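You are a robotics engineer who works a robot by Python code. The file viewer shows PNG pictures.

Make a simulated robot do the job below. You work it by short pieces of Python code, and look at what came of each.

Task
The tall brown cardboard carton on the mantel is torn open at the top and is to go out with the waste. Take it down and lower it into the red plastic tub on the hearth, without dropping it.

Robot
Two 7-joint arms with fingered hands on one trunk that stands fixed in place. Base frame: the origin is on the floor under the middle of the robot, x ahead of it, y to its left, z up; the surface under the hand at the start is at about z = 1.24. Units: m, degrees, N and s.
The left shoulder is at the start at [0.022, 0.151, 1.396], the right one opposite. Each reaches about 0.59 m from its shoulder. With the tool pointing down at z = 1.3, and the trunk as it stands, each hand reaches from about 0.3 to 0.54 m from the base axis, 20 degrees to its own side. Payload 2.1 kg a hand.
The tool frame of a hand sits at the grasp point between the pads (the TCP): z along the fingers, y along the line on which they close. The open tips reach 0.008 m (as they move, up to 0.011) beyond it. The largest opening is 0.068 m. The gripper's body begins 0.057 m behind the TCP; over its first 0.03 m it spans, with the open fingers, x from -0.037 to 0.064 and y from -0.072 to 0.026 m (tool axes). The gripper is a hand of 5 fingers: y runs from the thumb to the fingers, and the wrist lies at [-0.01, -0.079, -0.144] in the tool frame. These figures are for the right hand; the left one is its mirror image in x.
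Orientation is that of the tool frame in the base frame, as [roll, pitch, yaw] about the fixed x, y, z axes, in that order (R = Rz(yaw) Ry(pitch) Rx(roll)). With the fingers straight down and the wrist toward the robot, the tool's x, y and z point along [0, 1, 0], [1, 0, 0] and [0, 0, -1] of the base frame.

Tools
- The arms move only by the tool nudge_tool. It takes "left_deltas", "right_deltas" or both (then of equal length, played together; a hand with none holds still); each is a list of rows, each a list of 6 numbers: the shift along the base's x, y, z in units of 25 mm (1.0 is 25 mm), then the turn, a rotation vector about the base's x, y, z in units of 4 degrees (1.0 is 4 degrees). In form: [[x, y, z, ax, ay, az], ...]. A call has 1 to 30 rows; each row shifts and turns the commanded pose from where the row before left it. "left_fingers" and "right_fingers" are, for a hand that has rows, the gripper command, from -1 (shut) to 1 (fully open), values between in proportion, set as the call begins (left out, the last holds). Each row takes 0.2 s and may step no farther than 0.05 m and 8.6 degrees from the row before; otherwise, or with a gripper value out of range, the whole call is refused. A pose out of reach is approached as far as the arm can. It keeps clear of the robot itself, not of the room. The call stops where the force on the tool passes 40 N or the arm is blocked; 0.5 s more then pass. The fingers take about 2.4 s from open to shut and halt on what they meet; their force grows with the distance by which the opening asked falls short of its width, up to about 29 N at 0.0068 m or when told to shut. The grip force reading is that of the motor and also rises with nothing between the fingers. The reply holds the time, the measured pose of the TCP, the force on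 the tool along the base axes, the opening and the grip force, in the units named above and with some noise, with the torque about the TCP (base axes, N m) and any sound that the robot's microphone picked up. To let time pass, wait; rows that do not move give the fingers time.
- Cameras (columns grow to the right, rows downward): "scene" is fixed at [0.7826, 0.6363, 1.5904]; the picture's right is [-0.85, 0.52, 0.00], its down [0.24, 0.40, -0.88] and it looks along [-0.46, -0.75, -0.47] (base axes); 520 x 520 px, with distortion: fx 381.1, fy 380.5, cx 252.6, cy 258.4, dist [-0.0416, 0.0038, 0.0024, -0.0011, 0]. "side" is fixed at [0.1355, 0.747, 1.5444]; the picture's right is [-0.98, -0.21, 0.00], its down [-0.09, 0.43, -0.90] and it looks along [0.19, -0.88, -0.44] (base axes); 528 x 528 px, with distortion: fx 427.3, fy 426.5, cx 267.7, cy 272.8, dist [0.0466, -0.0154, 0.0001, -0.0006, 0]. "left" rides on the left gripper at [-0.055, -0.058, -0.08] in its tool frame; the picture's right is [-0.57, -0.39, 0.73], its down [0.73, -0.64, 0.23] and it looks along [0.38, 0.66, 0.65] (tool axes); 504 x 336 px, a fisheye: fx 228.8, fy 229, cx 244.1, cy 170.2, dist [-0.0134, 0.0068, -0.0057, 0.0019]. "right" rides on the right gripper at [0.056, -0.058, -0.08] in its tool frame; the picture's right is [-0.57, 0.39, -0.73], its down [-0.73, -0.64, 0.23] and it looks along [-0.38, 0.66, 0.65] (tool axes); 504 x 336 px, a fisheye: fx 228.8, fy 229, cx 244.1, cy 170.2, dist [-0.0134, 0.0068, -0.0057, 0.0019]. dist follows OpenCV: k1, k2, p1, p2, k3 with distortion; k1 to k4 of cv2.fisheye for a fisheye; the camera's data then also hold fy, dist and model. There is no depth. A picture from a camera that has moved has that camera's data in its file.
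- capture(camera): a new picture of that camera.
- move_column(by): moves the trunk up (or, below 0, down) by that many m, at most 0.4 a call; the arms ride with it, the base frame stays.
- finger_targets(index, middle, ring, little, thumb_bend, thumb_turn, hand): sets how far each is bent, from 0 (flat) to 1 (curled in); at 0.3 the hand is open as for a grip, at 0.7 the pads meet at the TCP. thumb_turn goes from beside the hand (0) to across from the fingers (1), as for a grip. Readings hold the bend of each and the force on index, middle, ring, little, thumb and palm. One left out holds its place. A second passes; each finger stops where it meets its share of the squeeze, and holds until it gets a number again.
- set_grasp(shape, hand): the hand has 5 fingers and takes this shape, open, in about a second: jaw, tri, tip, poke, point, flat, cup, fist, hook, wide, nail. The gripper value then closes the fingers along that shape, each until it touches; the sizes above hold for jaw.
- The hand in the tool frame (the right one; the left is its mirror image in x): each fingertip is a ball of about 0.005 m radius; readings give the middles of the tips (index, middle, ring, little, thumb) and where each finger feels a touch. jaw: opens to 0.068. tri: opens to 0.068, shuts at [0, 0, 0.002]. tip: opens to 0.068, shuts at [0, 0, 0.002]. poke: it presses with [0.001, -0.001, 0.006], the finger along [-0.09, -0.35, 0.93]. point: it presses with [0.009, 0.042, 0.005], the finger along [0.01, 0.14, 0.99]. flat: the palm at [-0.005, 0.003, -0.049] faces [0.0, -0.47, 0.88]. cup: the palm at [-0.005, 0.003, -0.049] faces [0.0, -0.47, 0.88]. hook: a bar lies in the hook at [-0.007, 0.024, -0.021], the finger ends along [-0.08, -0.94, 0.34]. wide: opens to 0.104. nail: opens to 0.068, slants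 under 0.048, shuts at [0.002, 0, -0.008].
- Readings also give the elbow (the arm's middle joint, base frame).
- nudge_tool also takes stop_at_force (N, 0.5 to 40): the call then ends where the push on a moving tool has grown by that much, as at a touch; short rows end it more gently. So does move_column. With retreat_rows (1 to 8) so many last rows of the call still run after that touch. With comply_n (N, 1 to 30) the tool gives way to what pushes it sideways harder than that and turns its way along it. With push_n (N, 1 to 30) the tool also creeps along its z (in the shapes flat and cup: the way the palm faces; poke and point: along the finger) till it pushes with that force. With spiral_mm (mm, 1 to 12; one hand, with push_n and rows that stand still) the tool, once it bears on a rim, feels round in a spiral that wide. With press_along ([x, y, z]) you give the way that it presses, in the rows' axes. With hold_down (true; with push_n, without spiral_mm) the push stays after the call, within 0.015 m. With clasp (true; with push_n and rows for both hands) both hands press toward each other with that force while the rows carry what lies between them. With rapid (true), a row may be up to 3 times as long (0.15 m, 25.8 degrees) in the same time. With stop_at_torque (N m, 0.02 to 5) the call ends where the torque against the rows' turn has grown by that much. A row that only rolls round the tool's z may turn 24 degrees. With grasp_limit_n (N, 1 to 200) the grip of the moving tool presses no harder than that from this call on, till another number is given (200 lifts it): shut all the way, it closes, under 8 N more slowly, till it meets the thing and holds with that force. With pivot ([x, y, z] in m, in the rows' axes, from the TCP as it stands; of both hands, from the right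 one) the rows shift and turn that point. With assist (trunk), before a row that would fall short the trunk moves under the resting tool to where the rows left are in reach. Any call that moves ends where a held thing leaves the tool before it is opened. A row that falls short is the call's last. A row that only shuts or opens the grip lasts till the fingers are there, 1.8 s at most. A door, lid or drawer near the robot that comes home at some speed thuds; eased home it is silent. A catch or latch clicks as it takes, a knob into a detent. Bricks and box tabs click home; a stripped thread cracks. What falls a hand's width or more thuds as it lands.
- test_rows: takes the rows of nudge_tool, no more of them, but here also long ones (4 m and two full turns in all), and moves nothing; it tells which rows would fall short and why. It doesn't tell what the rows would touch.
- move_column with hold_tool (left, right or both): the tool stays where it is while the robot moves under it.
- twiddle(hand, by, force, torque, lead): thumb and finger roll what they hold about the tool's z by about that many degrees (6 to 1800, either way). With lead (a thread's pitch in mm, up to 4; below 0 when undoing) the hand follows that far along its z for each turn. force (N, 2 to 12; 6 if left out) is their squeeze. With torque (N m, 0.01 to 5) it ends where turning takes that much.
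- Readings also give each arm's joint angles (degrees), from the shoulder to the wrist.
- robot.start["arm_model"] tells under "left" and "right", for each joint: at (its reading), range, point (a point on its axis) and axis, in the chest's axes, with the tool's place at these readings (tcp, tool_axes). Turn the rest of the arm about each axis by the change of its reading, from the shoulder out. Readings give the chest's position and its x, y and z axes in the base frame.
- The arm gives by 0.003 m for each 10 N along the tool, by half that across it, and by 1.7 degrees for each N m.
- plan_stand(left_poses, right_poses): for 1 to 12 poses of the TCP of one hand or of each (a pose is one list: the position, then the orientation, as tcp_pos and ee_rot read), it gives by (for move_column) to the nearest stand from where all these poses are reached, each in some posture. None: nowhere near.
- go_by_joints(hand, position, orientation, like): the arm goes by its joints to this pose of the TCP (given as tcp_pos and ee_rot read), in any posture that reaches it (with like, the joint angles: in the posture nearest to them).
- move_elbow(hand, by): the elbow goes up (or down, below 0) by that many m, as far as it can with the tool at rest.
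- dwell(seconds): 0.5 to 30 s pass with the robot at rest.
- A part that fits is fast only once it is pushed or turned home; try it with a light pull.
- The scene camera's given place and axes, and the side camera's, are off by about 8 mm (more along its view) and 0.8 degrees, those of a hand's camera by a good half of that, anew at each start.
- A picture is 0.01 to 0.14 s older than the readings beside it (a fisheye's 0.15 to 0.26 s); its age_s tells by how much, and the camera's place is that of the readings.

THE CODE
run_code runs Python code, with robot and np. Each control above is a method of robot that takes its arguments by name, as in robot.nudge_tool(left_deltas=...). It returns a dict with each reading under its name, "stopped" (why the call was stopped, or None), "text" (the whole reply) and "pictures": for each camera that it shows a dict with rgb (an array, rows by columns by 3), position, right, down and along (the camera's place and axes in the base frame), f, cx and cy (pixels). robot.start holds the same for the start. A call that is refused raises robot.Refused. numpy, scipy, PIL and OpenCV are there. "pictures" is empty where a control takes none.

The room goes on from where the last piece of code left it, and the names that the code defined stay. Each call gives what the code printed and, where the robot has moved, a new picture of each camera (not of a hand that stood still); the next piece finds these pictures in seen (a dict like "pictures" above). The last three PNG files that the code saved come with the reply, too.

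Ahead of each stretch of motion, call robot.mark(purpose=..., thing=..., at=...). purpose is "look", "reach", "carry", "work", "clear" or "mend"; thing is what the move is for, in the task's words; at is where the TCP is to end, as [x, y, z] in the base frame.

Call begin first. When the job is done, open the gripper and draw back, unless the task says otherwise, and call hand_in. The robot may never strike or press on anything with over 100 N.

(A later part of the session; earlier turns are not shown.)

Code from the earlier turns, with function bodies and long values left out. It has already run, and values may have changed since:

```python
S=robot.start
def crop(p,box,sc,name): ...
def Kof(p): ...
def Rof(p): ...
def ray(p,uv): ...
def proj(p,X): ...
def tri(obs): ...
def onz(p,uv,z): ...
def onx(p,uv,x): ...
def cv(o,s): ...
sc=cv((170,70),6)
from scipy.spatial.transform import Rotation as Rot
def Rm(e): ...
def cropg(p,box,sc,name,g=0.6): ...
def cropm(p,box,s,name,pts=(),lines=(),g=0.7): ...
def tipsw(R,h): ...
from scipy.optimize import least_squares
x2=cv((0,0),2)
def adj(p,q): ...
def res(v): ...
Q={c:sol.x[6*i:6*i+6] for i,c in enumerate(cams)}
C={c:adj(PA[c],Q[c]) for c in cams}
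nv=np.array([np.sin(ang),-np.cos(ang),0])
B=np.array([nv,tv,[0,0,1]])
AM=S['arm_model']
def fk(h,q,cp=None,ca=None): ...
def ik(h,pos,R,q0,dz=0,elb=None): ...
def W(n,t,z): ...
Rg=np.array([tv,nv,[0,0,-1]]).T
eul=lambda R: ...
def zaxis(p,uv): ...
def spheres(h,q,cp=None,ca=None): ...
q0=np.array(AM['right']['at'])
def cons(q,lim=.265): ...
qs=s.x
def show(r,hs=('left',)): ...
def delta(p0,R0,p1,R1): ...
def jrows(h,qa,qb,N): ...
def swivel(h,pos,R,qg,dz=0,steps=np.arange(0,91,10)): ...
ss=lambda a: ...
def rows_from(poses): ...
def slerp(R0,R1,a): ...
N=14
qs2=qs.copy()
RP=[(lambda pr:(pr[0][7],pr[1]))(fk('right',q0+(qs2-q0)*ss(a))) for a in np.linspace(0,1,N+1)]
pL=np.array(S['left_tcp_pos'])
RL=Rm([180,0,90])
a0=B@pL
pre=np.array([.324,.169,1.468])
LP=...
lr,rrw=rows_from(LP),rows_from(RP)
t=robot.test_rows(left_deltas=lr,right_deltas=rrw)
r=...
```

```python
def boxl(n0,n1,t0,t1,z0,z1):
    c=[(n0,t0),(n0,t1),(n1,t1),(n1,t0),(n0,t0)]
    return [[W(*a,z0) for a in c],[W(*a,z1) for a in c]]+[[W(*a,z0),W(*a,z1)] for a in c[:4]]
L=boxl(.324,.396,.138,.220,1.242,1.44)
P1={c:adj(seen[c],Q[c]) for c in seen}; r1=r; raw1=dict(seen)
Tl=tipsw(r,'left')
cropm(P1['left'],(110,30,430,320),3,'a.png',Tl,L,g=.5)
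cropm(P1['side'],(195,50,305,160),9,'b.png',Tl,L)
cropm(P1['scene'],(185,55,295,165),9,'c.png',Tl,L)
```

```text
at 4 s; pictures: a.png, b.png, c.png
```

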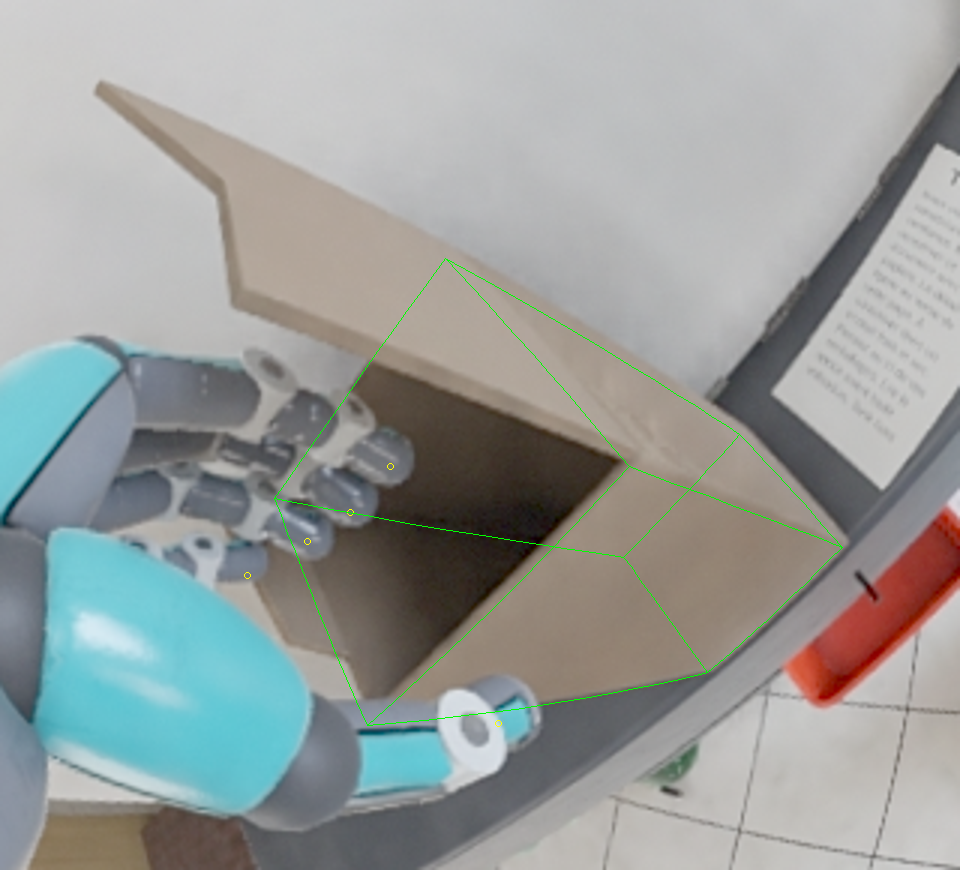

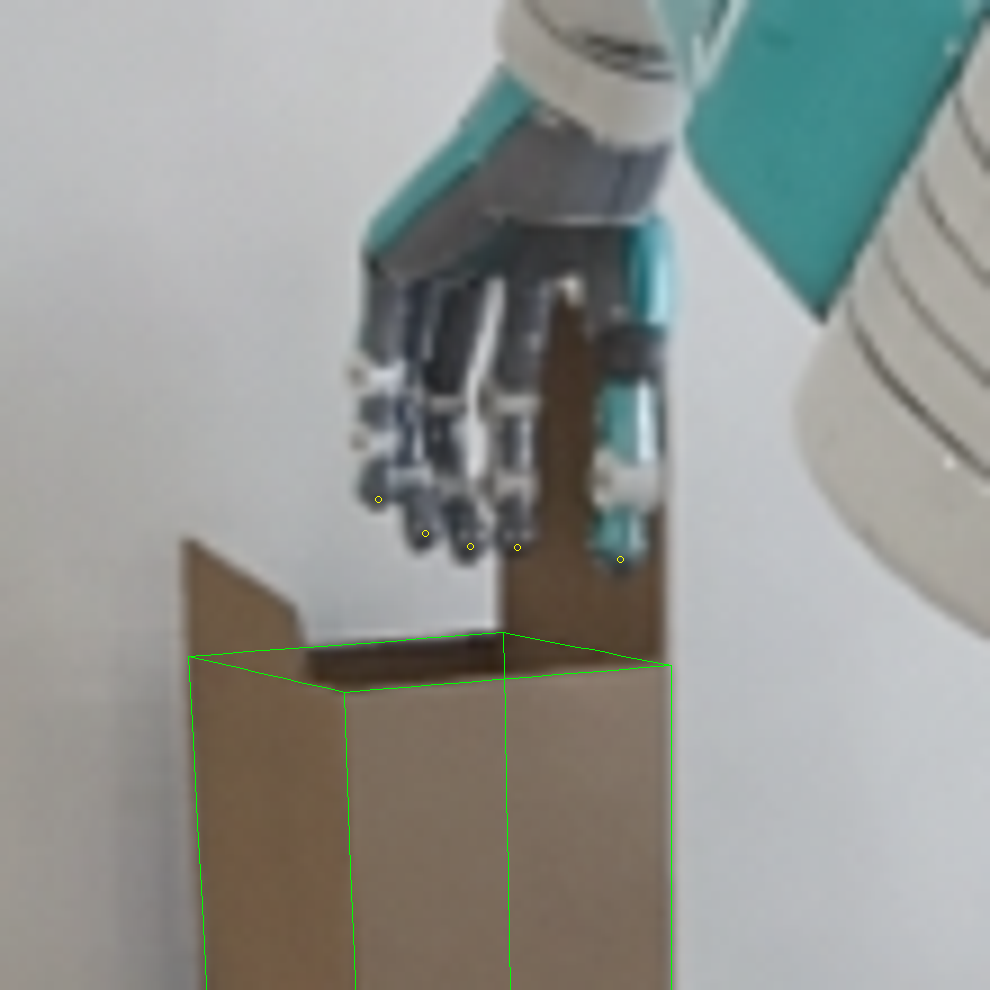

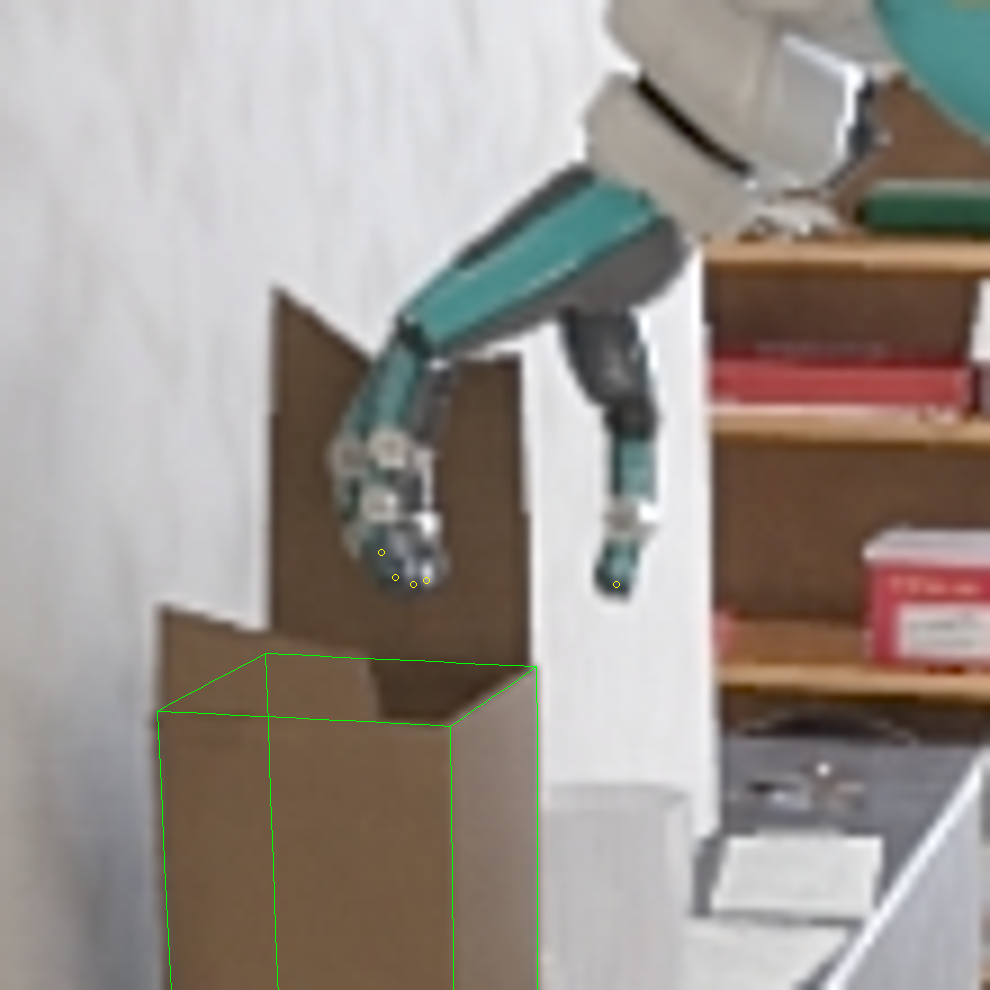

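```python
def lin(d,N,rot=(0,0,0)):
    a=ss(np.linspace(0,1,N+1)); v=np.r_[W(*d)/.025,W(*rot)/4]
    return [[float(x) for x in v*(a[i+1]-a[i])] for i in range(N)]
Z=[[0.]*6]
robot.mark(purpose='reach',thing='tall brown cardboard carton',at=[float(x) for x in W(.324,.171,1.413)])
r=robot.nudge_tool(left_deltas=lin((.003,.003,-.054),7)); show(r)
if r['stopped'] is None and max(r['left_finger forces'])<.6 and np.linalg.norm(r['left_force'])<2 and abs(nv@r['left_tcp_pos']-.3245)<.003:
    r=robot.nudge_tool(left_deltas=Z*3,left_fingers=-1); show(r); print(r['text'])
```

```text
t 5.9 stopped None chest [0.0051, -0.0038, 1.3957] [0.9999, 0.0, -0.0117]
left tcp [0.3506, -0.1077, 1.4131] ntz [0.3247 0.1705 1.4131] rot [-179.8, -0.2, 45.3] F [0.1, -0.6, 0.6] T [-0.03, -0.01, -0.03] w 0.0379 g 0.1
   q [118.0, 2.4, -85.1, 70.0, 97.4, -71.3, 27.8] elbow ntz [0.0591 0.2514 1.5013] ff [0.0, 0.0, 0.1, 0.0, 0.0, 0.1]
t 8.4 stopped None chest [0.0048, -0.0039, 1.3957] [0.9999, 0.0, -0.0115]
left tcp [0.3501, -0.1081, 1.4147] ntz [0.3246 0.1699 1.4147] rot [-179.9, -0.2, 45.3] F [0.9, -1.4, 0.2] T [-0.04, -0.03, 0.0] w 0.0 g 28.7
   q [118.0, 2.3, -85.2, 69.9, 97.3, -71.2, 27.8] elbow ntz [0.0591 0.2514 1.5013] ff [18.0, 4.4, 0.0, 0.1, 22.3, 0.0]
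time_s: 8.4
left_tcp_pos: [0.3501, -0.1081, 1.4147]
left_ee_rot: [-179.9, -0.2, 45.3]
left_force: [0.9, -1.4, 0.2]
left_mean force: [0.05, -0.01, 0.21]
left_torque: [-0.04, -0.03, 0.0]
left_width: 0.0
left_grip_force: 28.7
left_shape: jaw
left_bend: [0.66, 0.72, 0.74, 0.72, 0.7, 0.97]
left_finger forces: [18.0, 4.4, 0.0, 0.1, 22.3, 0.0]
left_fingertips: [[-0.0037, 0.0048, 0.0039], [0.0074, -0.0014, 0.0003], [0.0178, -0.0041, -0.0018], [0.0272, -0.0007, -0.0075], [-0.0045, -0.002, 0.0004]]
left_touch: [[-0.0053, 0.0032, 0.0041], [0.0059, -0.0026, 0.0011], -, -, [-0.0037, -0.0005, -0.0004]]
left_joint angles: [118.0, 2.3, -85.2, 69.9, 97.3, -71.2, 27.8]
left_elbow: [0.2191, 0.1368, 1.5013]
right_tcp_pos: [0.0164, -0.2692, 1.4731]
right_ee_rot: [139.3, -22.9, 120.8]
right_force: [-0.1, 0.1, 0.2]
right_mean force: [0.05, -0.08, -0.18]
right_torque: [0.01, 0.01, 0.0]
right_width: 0.0678
right_grip_force: 0.0
right_shape: jaw
right_bend: [0.3, 0.3, 0.3, 0.3, 0.3, 0.97]
right_finger forces: [0.0, 0.0, 0.0, 0.0, 0.0, 0.1]
right_fingertips: [[0.004, 0.038, 0.0013], [-0.0072, 0.0382, 0.0037], [-0.0184, 0.0391, -0.0001], [-0.0282, 0.0368, -0.0131], [-0.0001, -0.039, 0.0017]]
right_joint angles: [146.2, 120.3, -39.1, 110.1, 150.8, -111.3, 30.7]
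right_elbow: [-0.05, -0.3483, 1.3283]
left joints allow a turn about the tool's z of: [50.0, -70.0]
trunk travel left (down, up): [-0.635, 0.268]
chest position: [0.0048, -0.0039, 1.3957]
chest axes: [[0.9999, 0.0, -0.0115], [0.0, 1.0, 0.0023], [0.0115, -0.0023, 0.9999]]
at 8 s; pictures: scene, left, side
```

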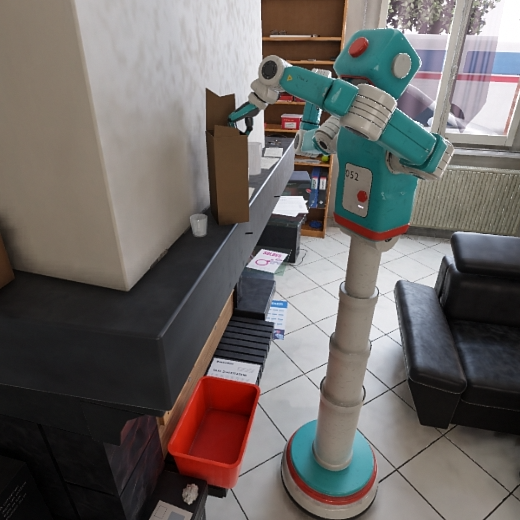

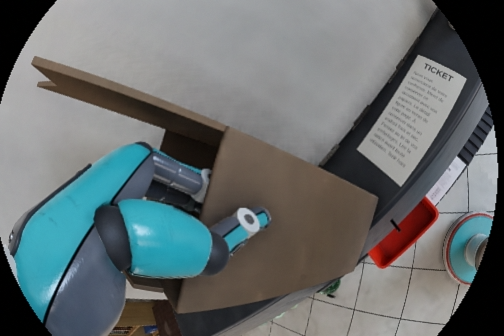

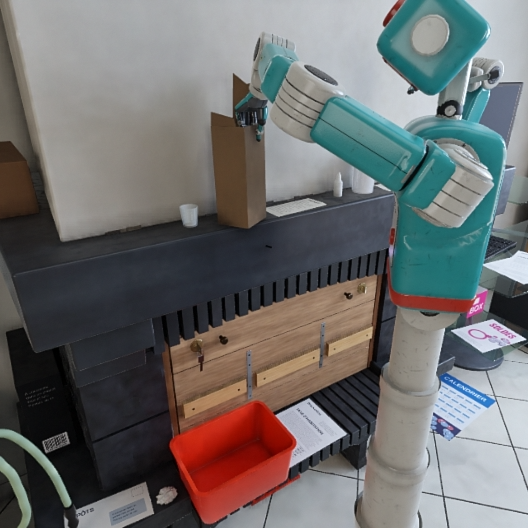

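```python
P2={c:adj(seen[c],Q[c]) for c in seen}; r2=r
Tl=tipsw(r,'left')
cropm(P2['left'],(20,30,420,330),3,'a.png',Tl,g=.5)
cropm(P2['side'],(170,60,330,240),6,'b.png',Tl)
cropm(P2['scene'],(170,70,310,250),6,'c.png',Tl)
```

```text
at 8 s; pictures: a.png, b.png, c.png
```

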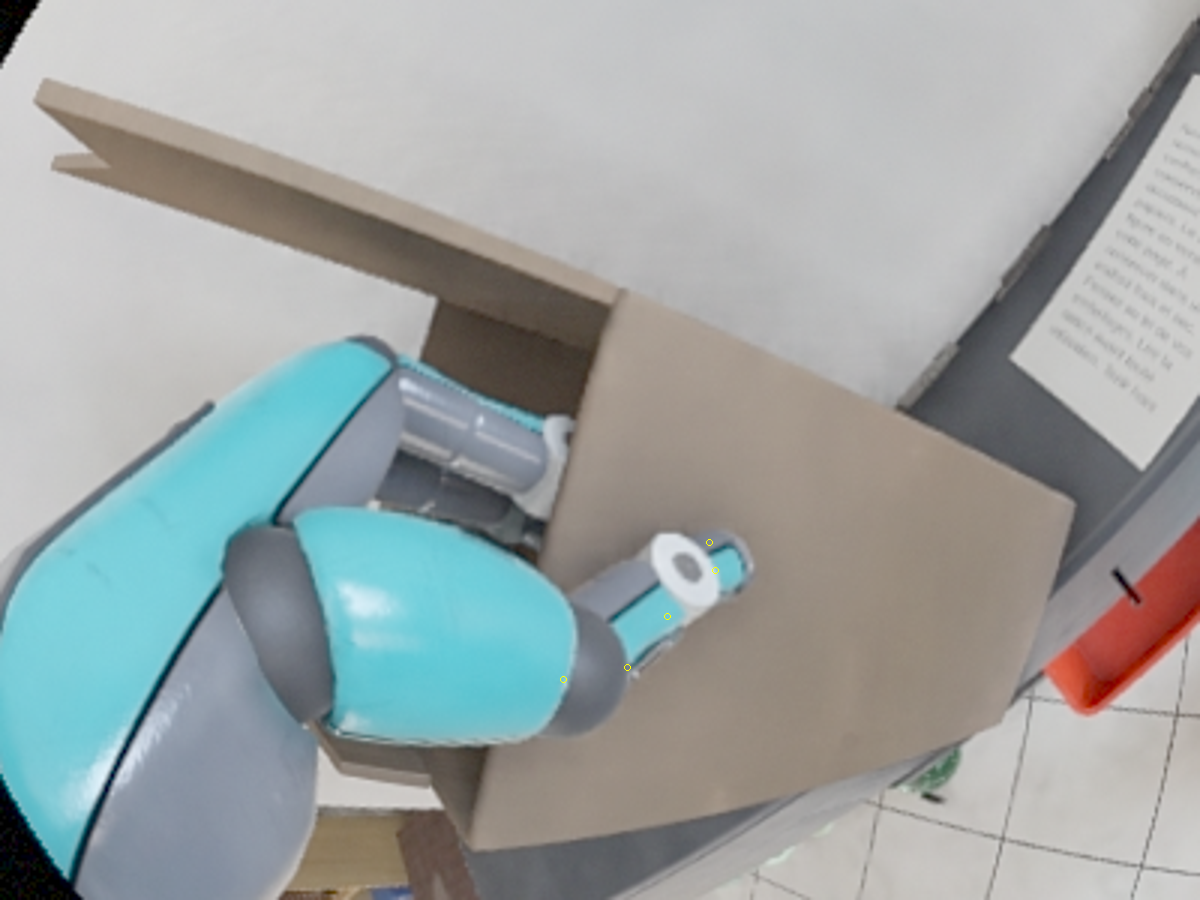

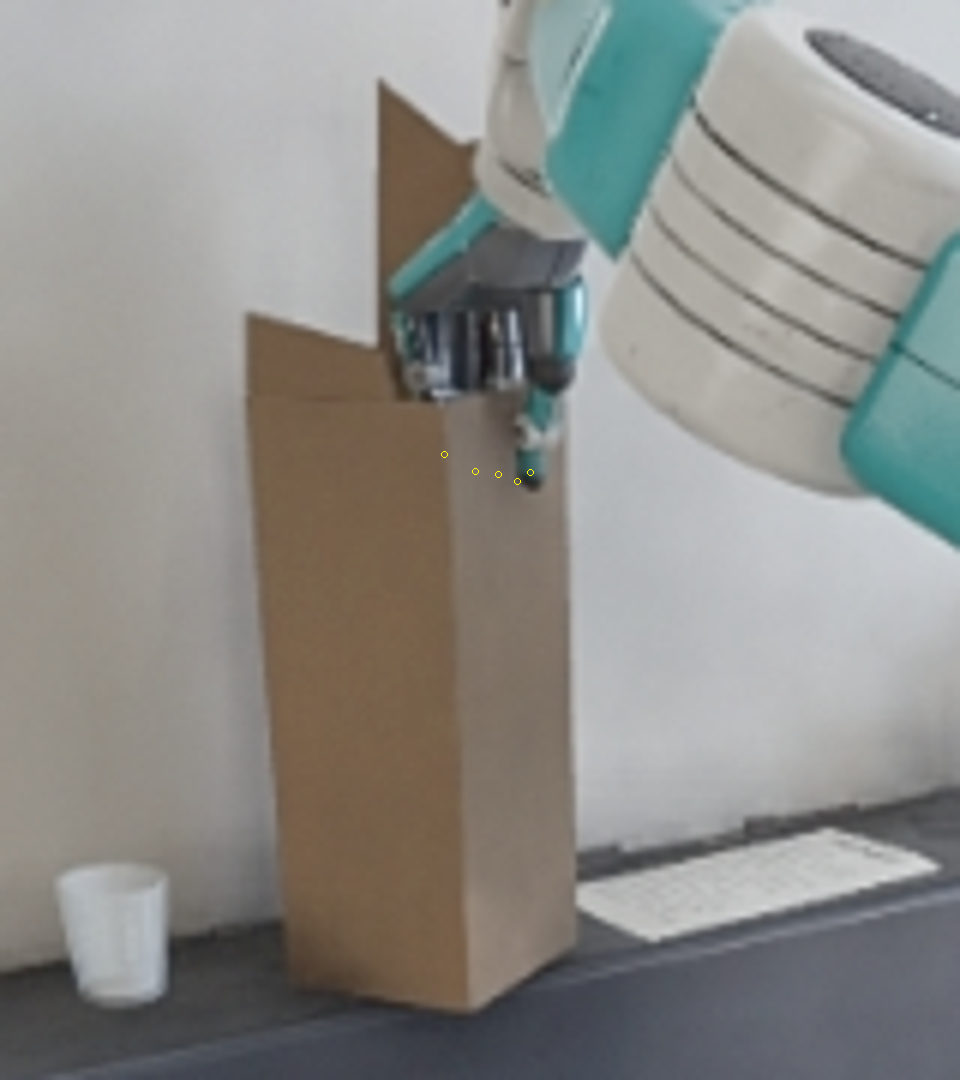

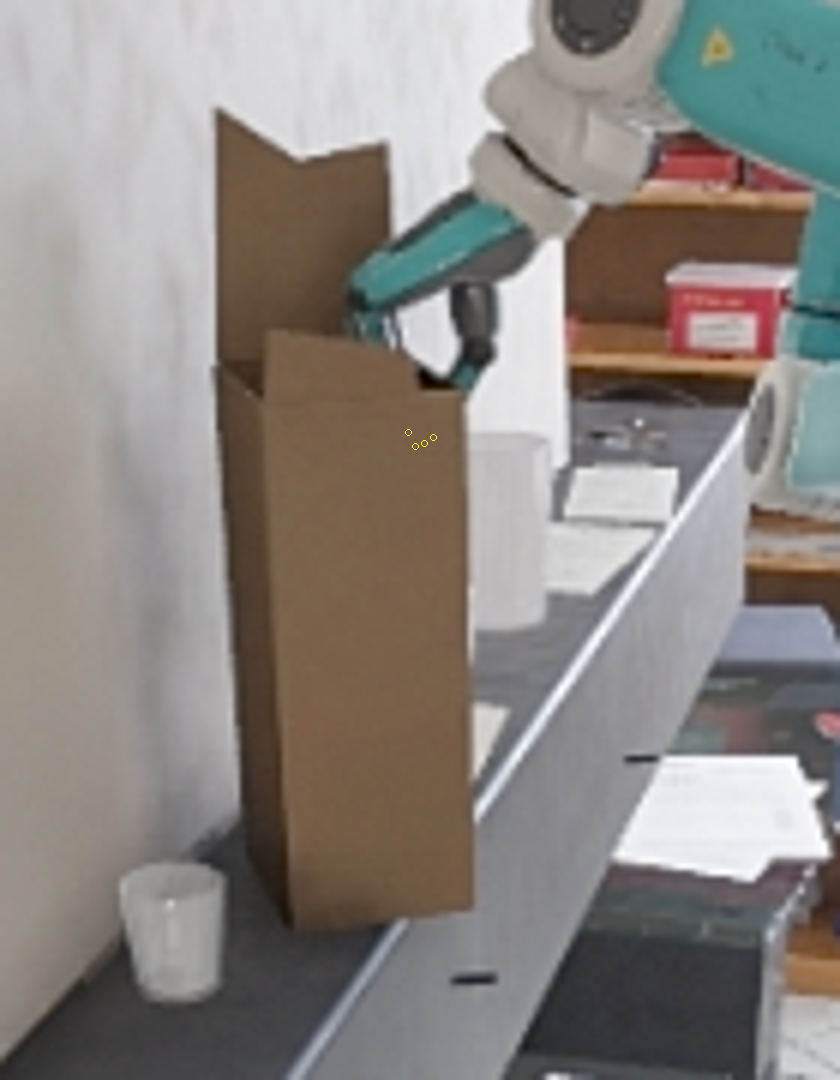

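```python
CM={'FLt':(0,.041,.198),'FRt':(0,-.041,.198),'BLt':(.072,.041,.198),'BRt':(.072,-.041,.198),'FLb':(0,.041,0),'FRb':(0,-.041,0),'BLb':(.072,.041,0),'BRb':(.072,-.041,0),'RB':(.067,-.041,.287),'RF':(.003,-.041,.272),'LB':(.070,.041,.2225)}
CM={k:np.array(v)-[.036,0,0] for k,v in CM.items()}
def fitc(obs,x0):
    def f(v):
        R=Rot.from_rotvec(v[3:]).as_matrix()
        return np.concatenate([proj(p,B.T@(v[:3]+R@CM[k]))[0]-u for p,k,u in obs])
    s=least_squares(f,x0,x_scale=.01); R=Rot.from_rotvec(s.x[3:]).as_matrix()
    print('bottom centre ntz',s.x[:3],'euler',eul(R),'rms',np.sqrt(np.mean(s.fun**2)))
    for k in CM: print('  ',k,s.x[:3]+R@CM[k])
    return s.x
d6=cv((170,60),6); l3=cv((20,30),3)
ob=[(P2['side'],k,d6(*u)) for k,u in dict(FLt=(443,404),FLb=(470,1012),FRb=(577,945),BLb=(291,985),LB=(248,313),RB=(380,77)).items()]
ob+=[(P2['scene'],k,sc(*u)) for k,u in dict(FLt=(465,392),FLb=(474,908),BLb=(293,930),LB=(268,330),RB=(218,107),RF=(387,141),BRt=(214,364)).items()]
ob+=[(P2['left'],k,l3(*u)) for k,u in dict(FRb=(1075,503),FLb=(1002,722)).items()]
c2=fitc(ob,[.35,.19,1.242,0,0,.5])
robot.mark(purpose='carry',thing='tall brown cardboard carton',at=[float(x) for x in W(.324,.170,1.435)])
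r=robot.nudge_tool(left_deltas=lin((0,0,.02),4)); show(r); print(r['left_fingertips'],r['left_touch'])
```

```text
bottom centre ntz [0.3495 0.1906 1.2423] euler [-0.3041  0.864  30.8832] rms 0.33378301662234056
   FLt [0.2996 0.2097 1.4406]
   FRt [0.3417 0.1393 1.441 ]
   BLt [0.3613 0.2467 1.4395]
   BRt [0.4034 0.1763 1.4399]
   FLb [0.2975 0.2073 1.2426]
   FRb [0.3396 0.1369 1.2431]
   BLb [0.3593 0.2442 1.2415]
   BRb [0.4014 0.1739 1.242 ]
   RB [0.4001 0.1748 1.529 ]
   RF [0.345  0.1418 1.515 ]
   LB [0.3599 0.2459 1.464 ]
t 9.5 stopped None chest [0.0051, -0.004, 1.3957] [0.9999, 0.0, -0.0117]
left tcp [0.3501, -0.1076, 1.4332] ntz [0.3243 0.1703 1.4332] rot [-179.7, -0.2, 45.3] F [0.5, 0.4, -0.9] T [0.0, 0.03, -0.01] w 0.0 g 29.3
   q [119.9, 0.4, -83.1, 64.2, 99.2, -74.4, 24.5] elbow ntz [0.0598 0.2415 1.5058] ff [21.1, 4.4, 0.7, 0.1, 25.8, 0.0]
[[-0.0051, 0.005, 0.0024], [0.0074, -0.0014, 0.0003], [0.017, -0.0044, -0.0028], [0.0272, -0.0007, -0.0075], [-0.0045, -0.002, 0.0004]] [[-0.0048, 0.0037, 0.0029], [0.0064, -0.0026, 0.0007], [0.0154, -0.0077, -0.003], None, [-0.0036, 0.0004, 0.0002]]
at 10 s; pictures: scene, left, side
```

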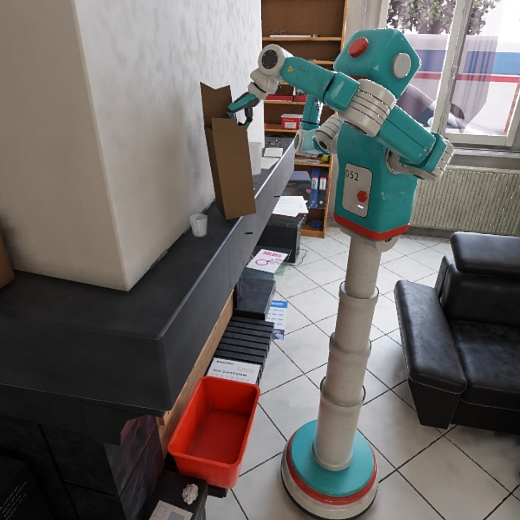

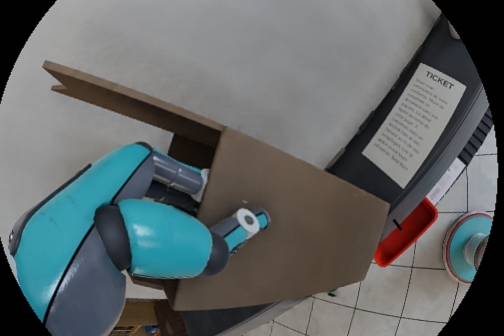

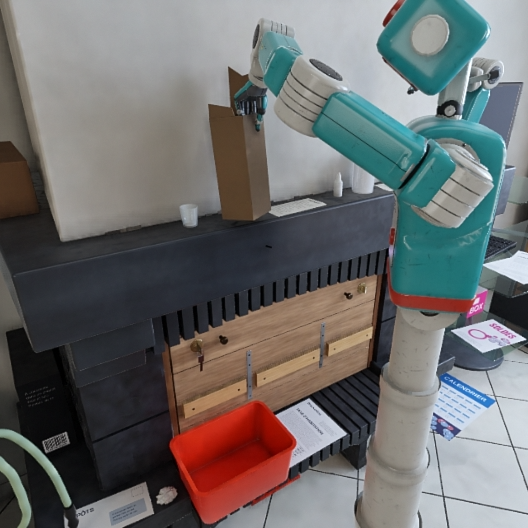

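```python
P3={c:adj(seen[c],Q[c]) for c in seen}; r3=r
cropm(P3['left'],(20,30,420,330),3,'a.png',g=.5)
cropm(P3['side'],(170,60,330,240),6,'b.png')
cropm(P3['scene'],(170,70,310,250),6,'c.png')
```

```text
at 10 s; pictures: a.png, b.png, c.png
```

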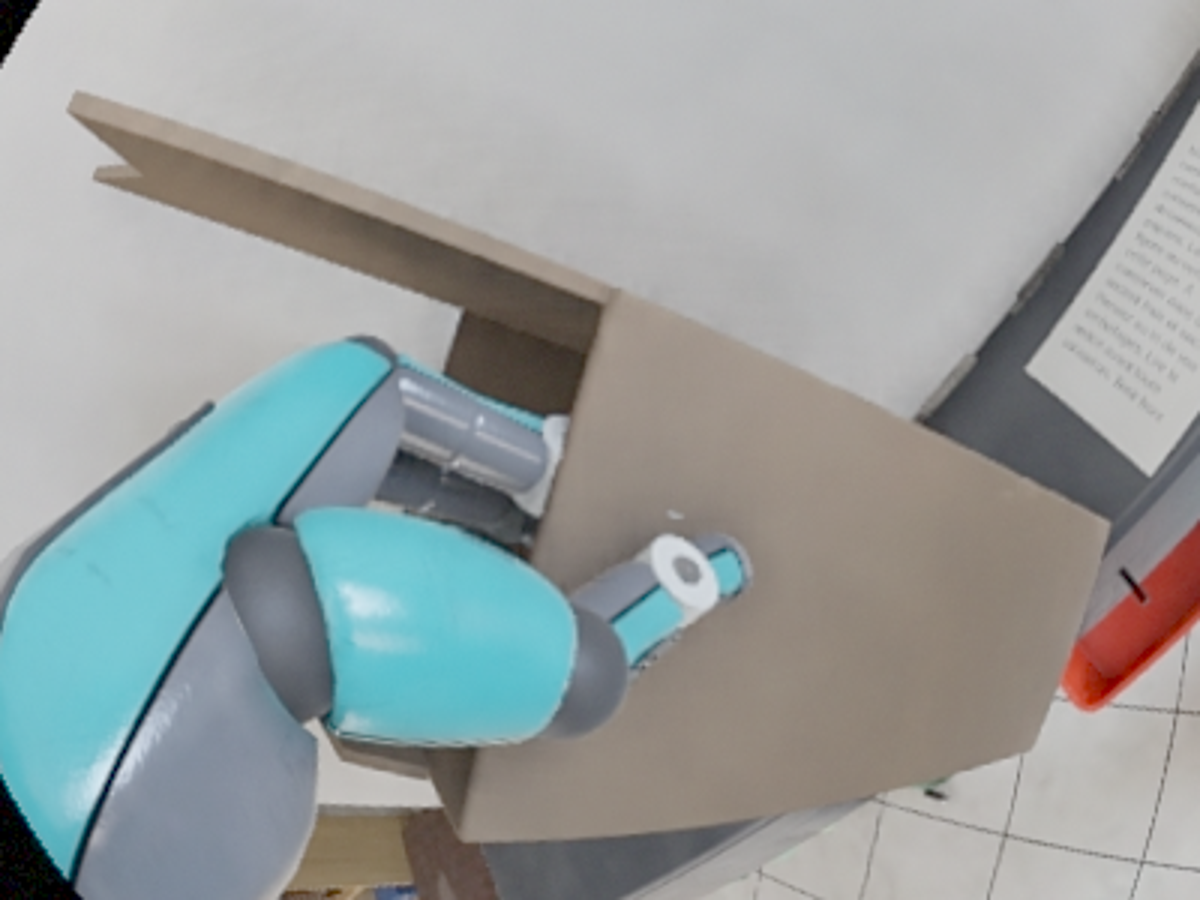

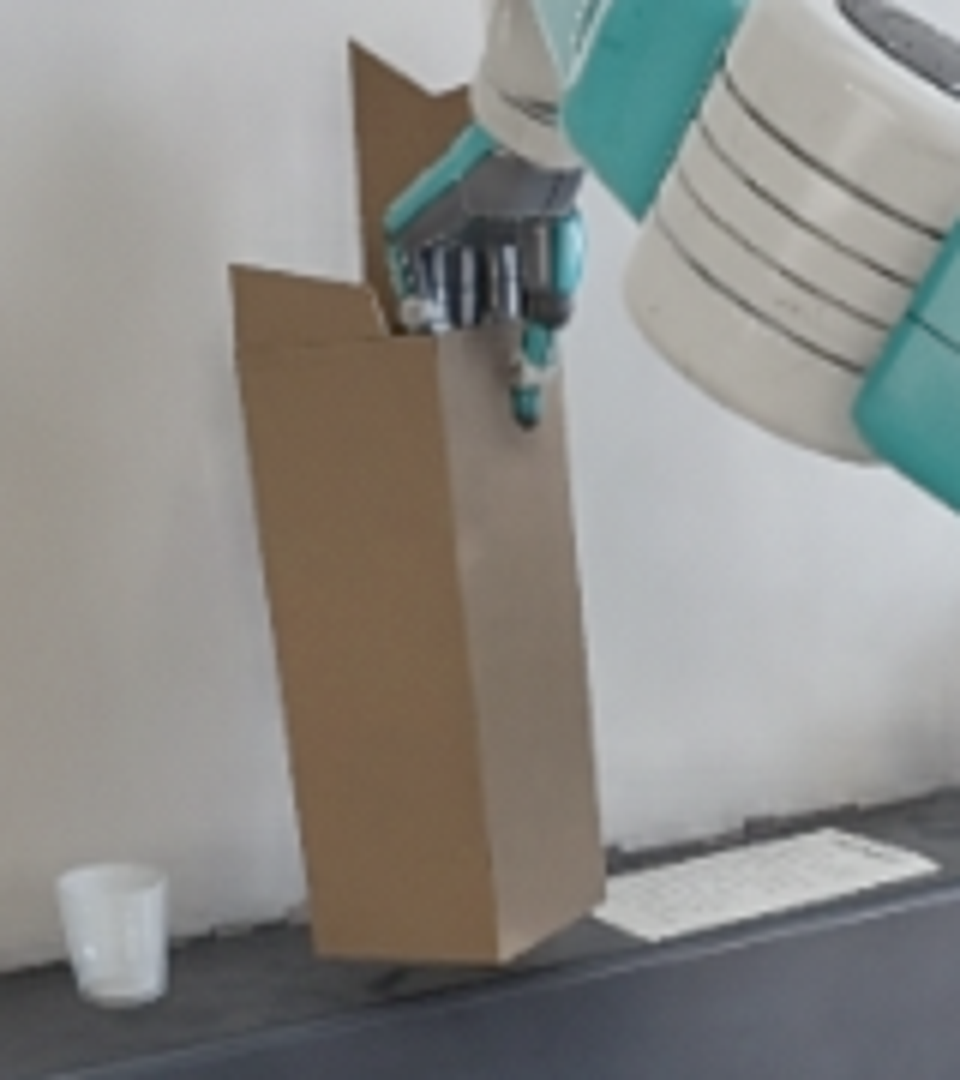

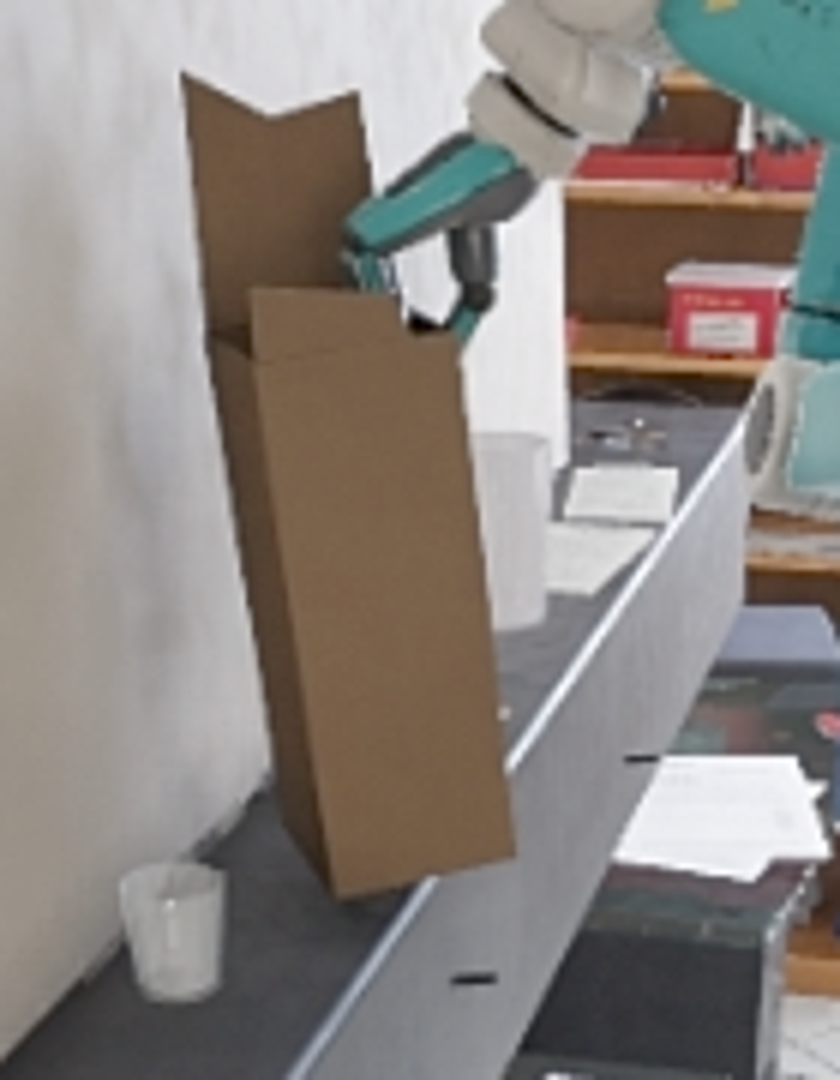

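```python
ob=[(P3['side'],k,d6(*u)) for k,u in dict(FLt=(437,336),FLb=(501,963),FRb=(606,900),BLb=(315,955),LB=(229,264),RB=(350,38)).items()]
ob+=[(P3['scene'],k,sc(*u)) for k,u in dict(FLt=(455,332),FLb=(516,856),BLb=(336,901),LB=(251,288),RB=(181,69),RF=(358,91),BRt=(204,332)).items()]
ob+=[(P3['left'],k,l3(*u)) for k,u in dict(FRb=(1112,522),FLb=(1030,750)).items()]
c3=fitc(ob,c2)
def tipc(r,c): return (tipsw(r,'left')@B.T-c[:3])@Rot.from_rotvec(c[3:]).as_matrix()
print(tipc(r2,c2),tipc(r3,c3))
print(robot.test_rows(left_deltas=lin((-.145,.06,0),10))['text'])
for x in swivel('left',W(.18,.23,1.434),Rg,r['left_joint angles']): print(*x)
c,rad=spheres('right',r['right_joint angles'],r['chest position'],r['chest axes']); print((c@nv+rad))
```

```text
bottom centre ntz [0.3338 0.1868 1.2595] euler [ 1.0863  6.2517 31.2816] rms 0.4722150880172851
   FLt [0.3024 0.2113 1.4609]
   FRt [0.3449 0.1411 1.4594]
   BLt [0.3636 0.2484 1.4531]
   BRt [0.406  0.1783 1.4516]
   FLb [0.2821 0.2033 1.2642]
   FRb [0.3245 0.1331 1.2626]
   BLb [0.3432 0.2404 1.2563]
   BRb [0.3856 0.1703 1.2548]
   RB [0.4109 0.1793 1.5406]
   RF [0.355  0.1456 1.5326]
   LB [0.3644 0.2484 1.4777]
[[-0.0322 -0.0115  0.168 ]
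 [-0.0319  0.0012  0.1717]
 [-0.029   0.0115  0.1739]
 [-0.0213  0.0178  0.1798]
 [-0.0385 -0.0087  0.1714]] [[-0.0337 -0.0129  0.1689]
 [-0.0329  0.0011  0.1709]
 [-0.0309  0.011   0.1741]
 [-0.023   0.0178  0.1796]
 [-0.0395 -0.0087  0.1702]]
every row is in reach
left fingertips at the last pose, as now bent (base frame): [[0.291, 0.031, 1.432], [0.294, 0.043, 1.434], [0.298, 0.053, 1.438], [0.308, 0.058, 1.443], [0.285, 0.036, 1.435]]
-40 [  91.   23.  -36.  108.   83. -112.   33.] [0.0068 0.32   1.4164]
-30 [  96.   29.  -45.  108.   89. -104.   33.] [-0.0132  0.3262  1.4333]
-20 [103.  34. -55. 108.  94. -95.  33.] [-0.0324  0.3281  1.4522]
-10 [112.  38. -66. 108.  99. -87.  32.] [-0.0503  0.3257  1.4723]
0 [121.  40. -78. 108. 105. -79.  30.] [-0.0661  0.3191  1.4931]
0 [121.  40. -78. 108. 105. -79.  30.] [-0.0661  0.3191  1.4931]
10 [131.  41. -91. 108. 111. -71.  28.] [-0.0796  0.3085  1.5139]
20 [ 142.   40. -104.  108.  118.  -63.   24.] [-0.0902  0.2942  1.5342]
30 [ 151.   37. -116.  108.  126.  -56.   19.] [-0.0976  0.2766  1.5532]
40 [ 159.   33. -127.  108.  136.  -50.   12.] [-0.1017  0.2563  1.5705]
50 [ 166.   28. -137.  108.  148.  -45.    3.] [-0.1023  0.2339  1.5855]
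[0.1995 0.226  0.2655 0.2451 0.2377 0.2343 0.2283 0.2455 0.2526 0.2232
 0.253  0.1926 0.1519]
at 10 s; pictures: scene, side
```

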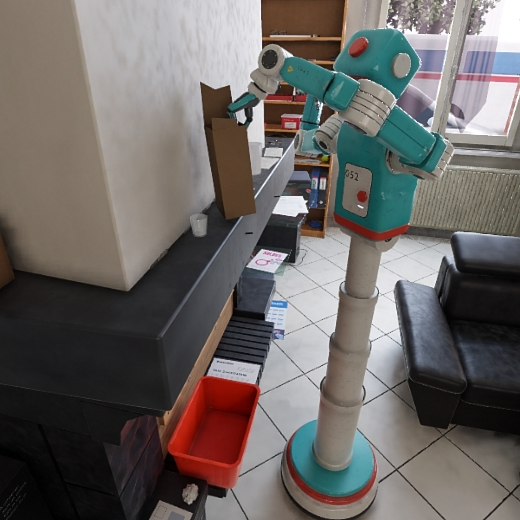

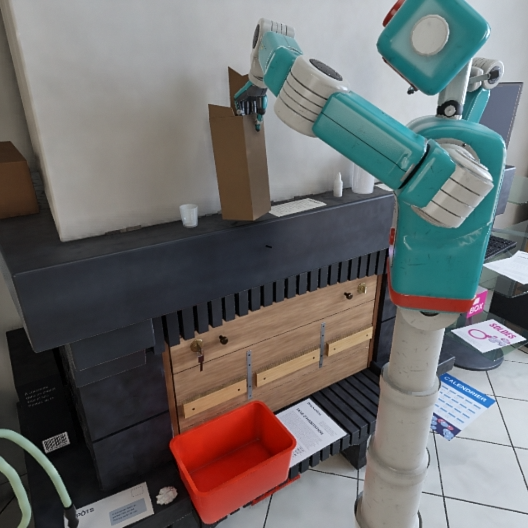

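```python
robot.mark(purpose='carry',thing='tall brown cardboard carton',at=[float(x) for x in W(.184,.22,1.436)])
r=robot.nudge_tool(left_deltas=lin((-.14,.05,.003),12)); show(r,('left','right')); print(r['left_fingertips'])
c,rad=spheres('right',r['right_joint angles'],r['chest position'],r['chest axes']); print((c@nv+rad).max())
for n_ in (.36,.42,.48,.53):
    o,d=ray(C['side'],x2(460,640)); print('slat bottom',B@(o+d*(n_-o@nv)/(d@nv)))
o,d=ray(C['scene'],x2(548,393)); print('nail2 base',B@(o+d*(.32-o@nv)/(d@nv)))
```

```text
t 12.4 stopped None chest [0.0044, -0.0012, 1.3974] [0.9999, 0.0, -0.0114]
left tcp [0.2872, 0.0265, 1.4383] ntz [0.1852 0.2211 1.4383] rot [-179.7, -0.2, 45.3] F [0.1, -0.5, -0.2] T [0.0, 0.01, 0.01] w 0.0 g 29.1
   q [122.2, 38.4, -77.9, 107.8, 105.3, -79.3, 32.1] elbow ntz [-0.0597  0.3167  1.4995] ff [20.3, 1.8, 2.3, 0.1, 24.3, 0.0]
right tcp [0.0165, -0.2693, 1.4731] ntz [ 0.2014 -0.1795  1.4731] rot [139.3, -22.9, 120.8] F [0.8, 1.0, -0.6] T [0.02, 0.02, -0.02] w 0.0678 g 0.0
   q [146.2, 120.2, -39.2, 109.6, 150.5, -111.6, 30.5] elbow ntz [ 0.2116 -0.28    1.329 ] ff [0.0, 0.0, 0.0, 0.0, 0.0, 0.0]
[[-0.0051, 0.005, 0.0024], [0.007, -0.0002, 0.0017], [0.017, -0.0044, -0.0028], [0.0272, -0.0007, -0.0075], [-0.0045, -0.002, 0.0004]]
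0.2634822597930911
slat bottom [0.36   0.2286 0.9943]
slat bottom [0.42   0.1982 0.952 ]
slat bottom [0.48   0.1678 0.9098]
slat bottom [0.53   0.1424 0.8746]
nail2 base [ 0.32   -0.2708  1.1402]
at 12 s; pictures: scene, left, side
```

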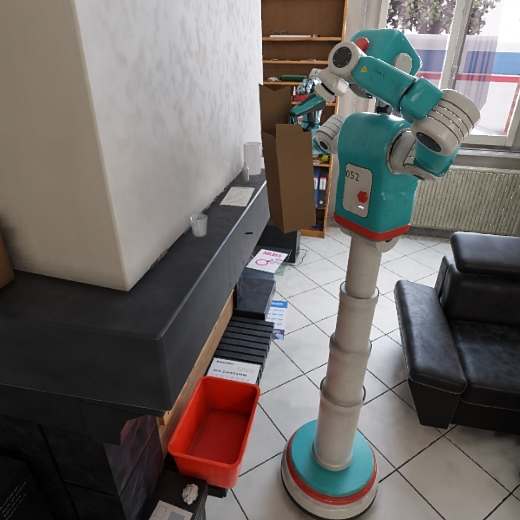

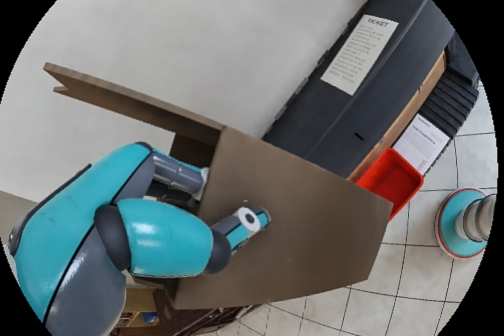

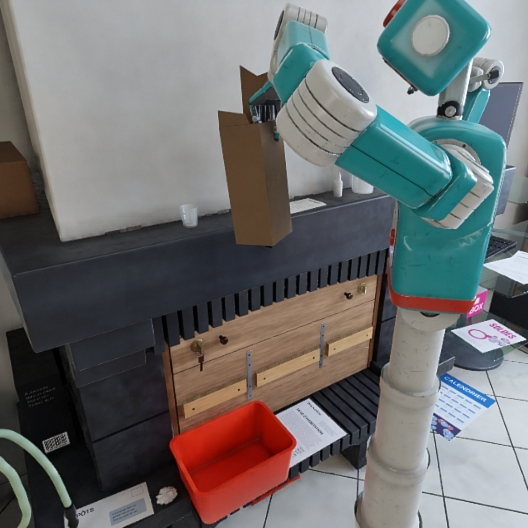

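```python
P4={c:adj(seen[c],Q[c]) for c in seen}
robot.mark(purpose='carry',thing='tall brown cardboard carton',at=[0.287,0.027,0.838])
r=robot.move_column(by=-0.4); show(r,('left','right'))
if r['stopped'] is None and r['left_finger forces'][4]>10 and r['chest axes'][0][0]>.995:
    r=robot.move_column(by=-0.2); show(r,('left','right'))
print(r['text'])
```

```text
t 17.9 stopped None chest [0.0344, -0.0016, 0.9963] [0.9892, 0.0002, -0.1465]
left tcp [0.2861, 0.0279, 1.0372] ntz [0.1834 0.2213 1.0372] rot [-179.9, 0.3, 45.3] F [-0.2, 0.1, -0.5] T [-0.01, -0.03, -0.04] w 0.0 g 29.5
   q [112.3, 32.4, -50.5, 115.2, 97.0, -98.9, 42.8] elbow ntz [-0.0111  0.3436  1.0589] ff [21.1, 2.4, 1.4, 0.0, 24.6, 0.0]
right tcp [0.0172, -0.2678, 1.075] ntz [ 0.2009 -0.178   1.075 ] rot [139.1, -22.8, 121.0] F [0.5, 0.2, -0.3] T [0.0, -0.01, -0.01] w 0.0678 g 0.0
   q [137.1, 130.4, -29.9, 103.7, 158.9, -111.2, 20.8] elbow ntz [ 0.1809 -0.2737  0.9271] ff [0.0, 0.1, 0.1, 0.0, 0.1, 0.0]
time_s: 17.9
left_tcp_pos: [0.2861, 0.0279, 1.0372]
left_ee_rot: [-179.9, 0.3, 45.3]
left_force: [-0.2, 0.1, -0.5]
left_torque: [-0.01, -0.03, -0.04]
left_width: 0.0
left_grip_force: 29.5
left_shape: jaw
left_bend: [0.67, 0.73, 0.76, 0.72, 0.7, 0.93]
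left_finger forces: [21.1, 2.4, 1.4, 0.0, 24.6, 0.0]
left_fingertips: [[-0.0051, 0.005, 0.0024], [0.0065, -0.0012, 0.0008], [0.0161, -0.0095, -0.0029], [0.0272, -0.0007, -0.0075], [-0.0057, -0.0009, -0.0011]]
left_touch: [[-0.005, 0.004, 0.0034], [0.0038, -0.0036, 0.001], [0.0137, -0.0112, -0.0036], -, [-0.0047, 0.0008, 0.0]]
left_joint angles: [112.3, 32.4, -50.5, 115.2, 97.0, -98.9, 42.8]
left_elbow: [0.2342, 0.2517, 1.0589]
right_tcp_pos: [0.0172, -0.2678, 1.075]
right_ee_rot: [139.1, -22.8, 121.0]
right_force: [0.5, 0.2, -0.3]
right_torque: [0.0, -0.01, -0.01]
right_width: 0.0678
right_grip_force: 0.0
right_shape: jaw
right_bend: [0.3, 0.3, 0.3, 0.3, 0.3, 0.97]
right_finger forces: [0.0, 0.1, 0.1, 0.0, 0.1, 0.0]
right_fingertips: [[0.004, 0.038, 0.0013], [-0.0072, 0.0382, 0.0037], [-0.0184, 0.0391, -0.0001], [-0.0282, 0.0368, -0.0131], [-0.0001, -0.039, 0.0017]]
right_joint angles: [137.1, 130.4, -29.9, 103.7, 158.9, -111.2, 20.8]
right_elbow: [-0.0644, -0.3217, 0.9271]
trunk travel left (down, up): [-0.235, 0.668]
chest position: [0.0344, -0.0016, 0.9963]
chest axes: [[0.9892, 0.0002, -0.1465], [0.0, 1.0, 0.0012], [0.1465, -0.0012, 0.9892]]
at 18 s; pictures: scene, right, left, side
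```

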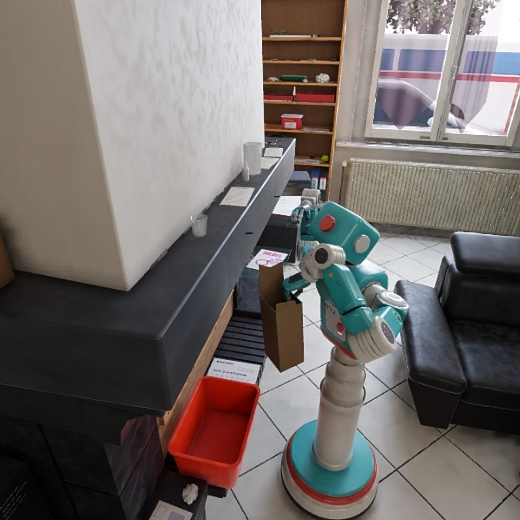

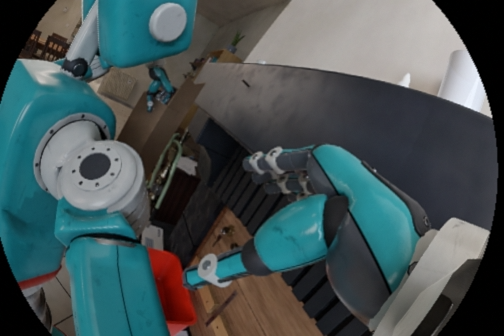

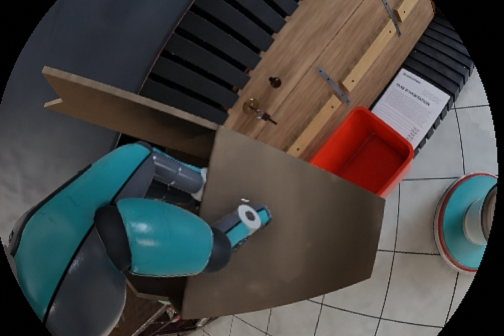

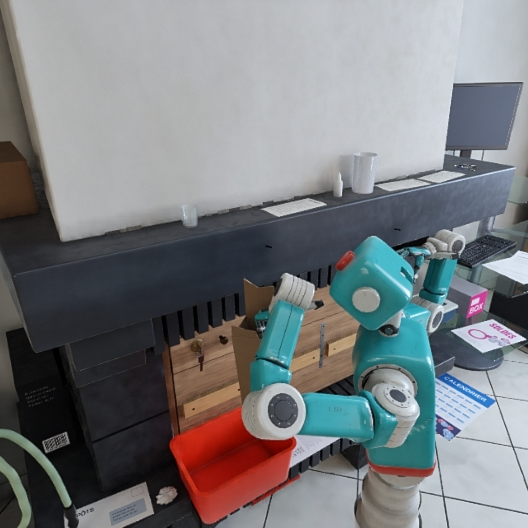

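```python
P5={c:adj(seen[c],Q[c]) for c in seen}; r5=r
cropm(P5['left'],(20,0,480,336),3,'a.png',g=.5)
cropm(P5['side'],(160,210,490,528),3,'b.png')
cropm(P5['scene'],(230,170,400,390),5,'c.png')
for z in (.585,.57):
    print(robot.plan_stand(left_poses=[[float(x) for x in np.r_[W(.365,.19,z),eul(Rg)]]])['text'])
```

```text
by: -0.2
by: -0.2
at 18 s; pictures: scene, side, a.png, b.png, c.png
```

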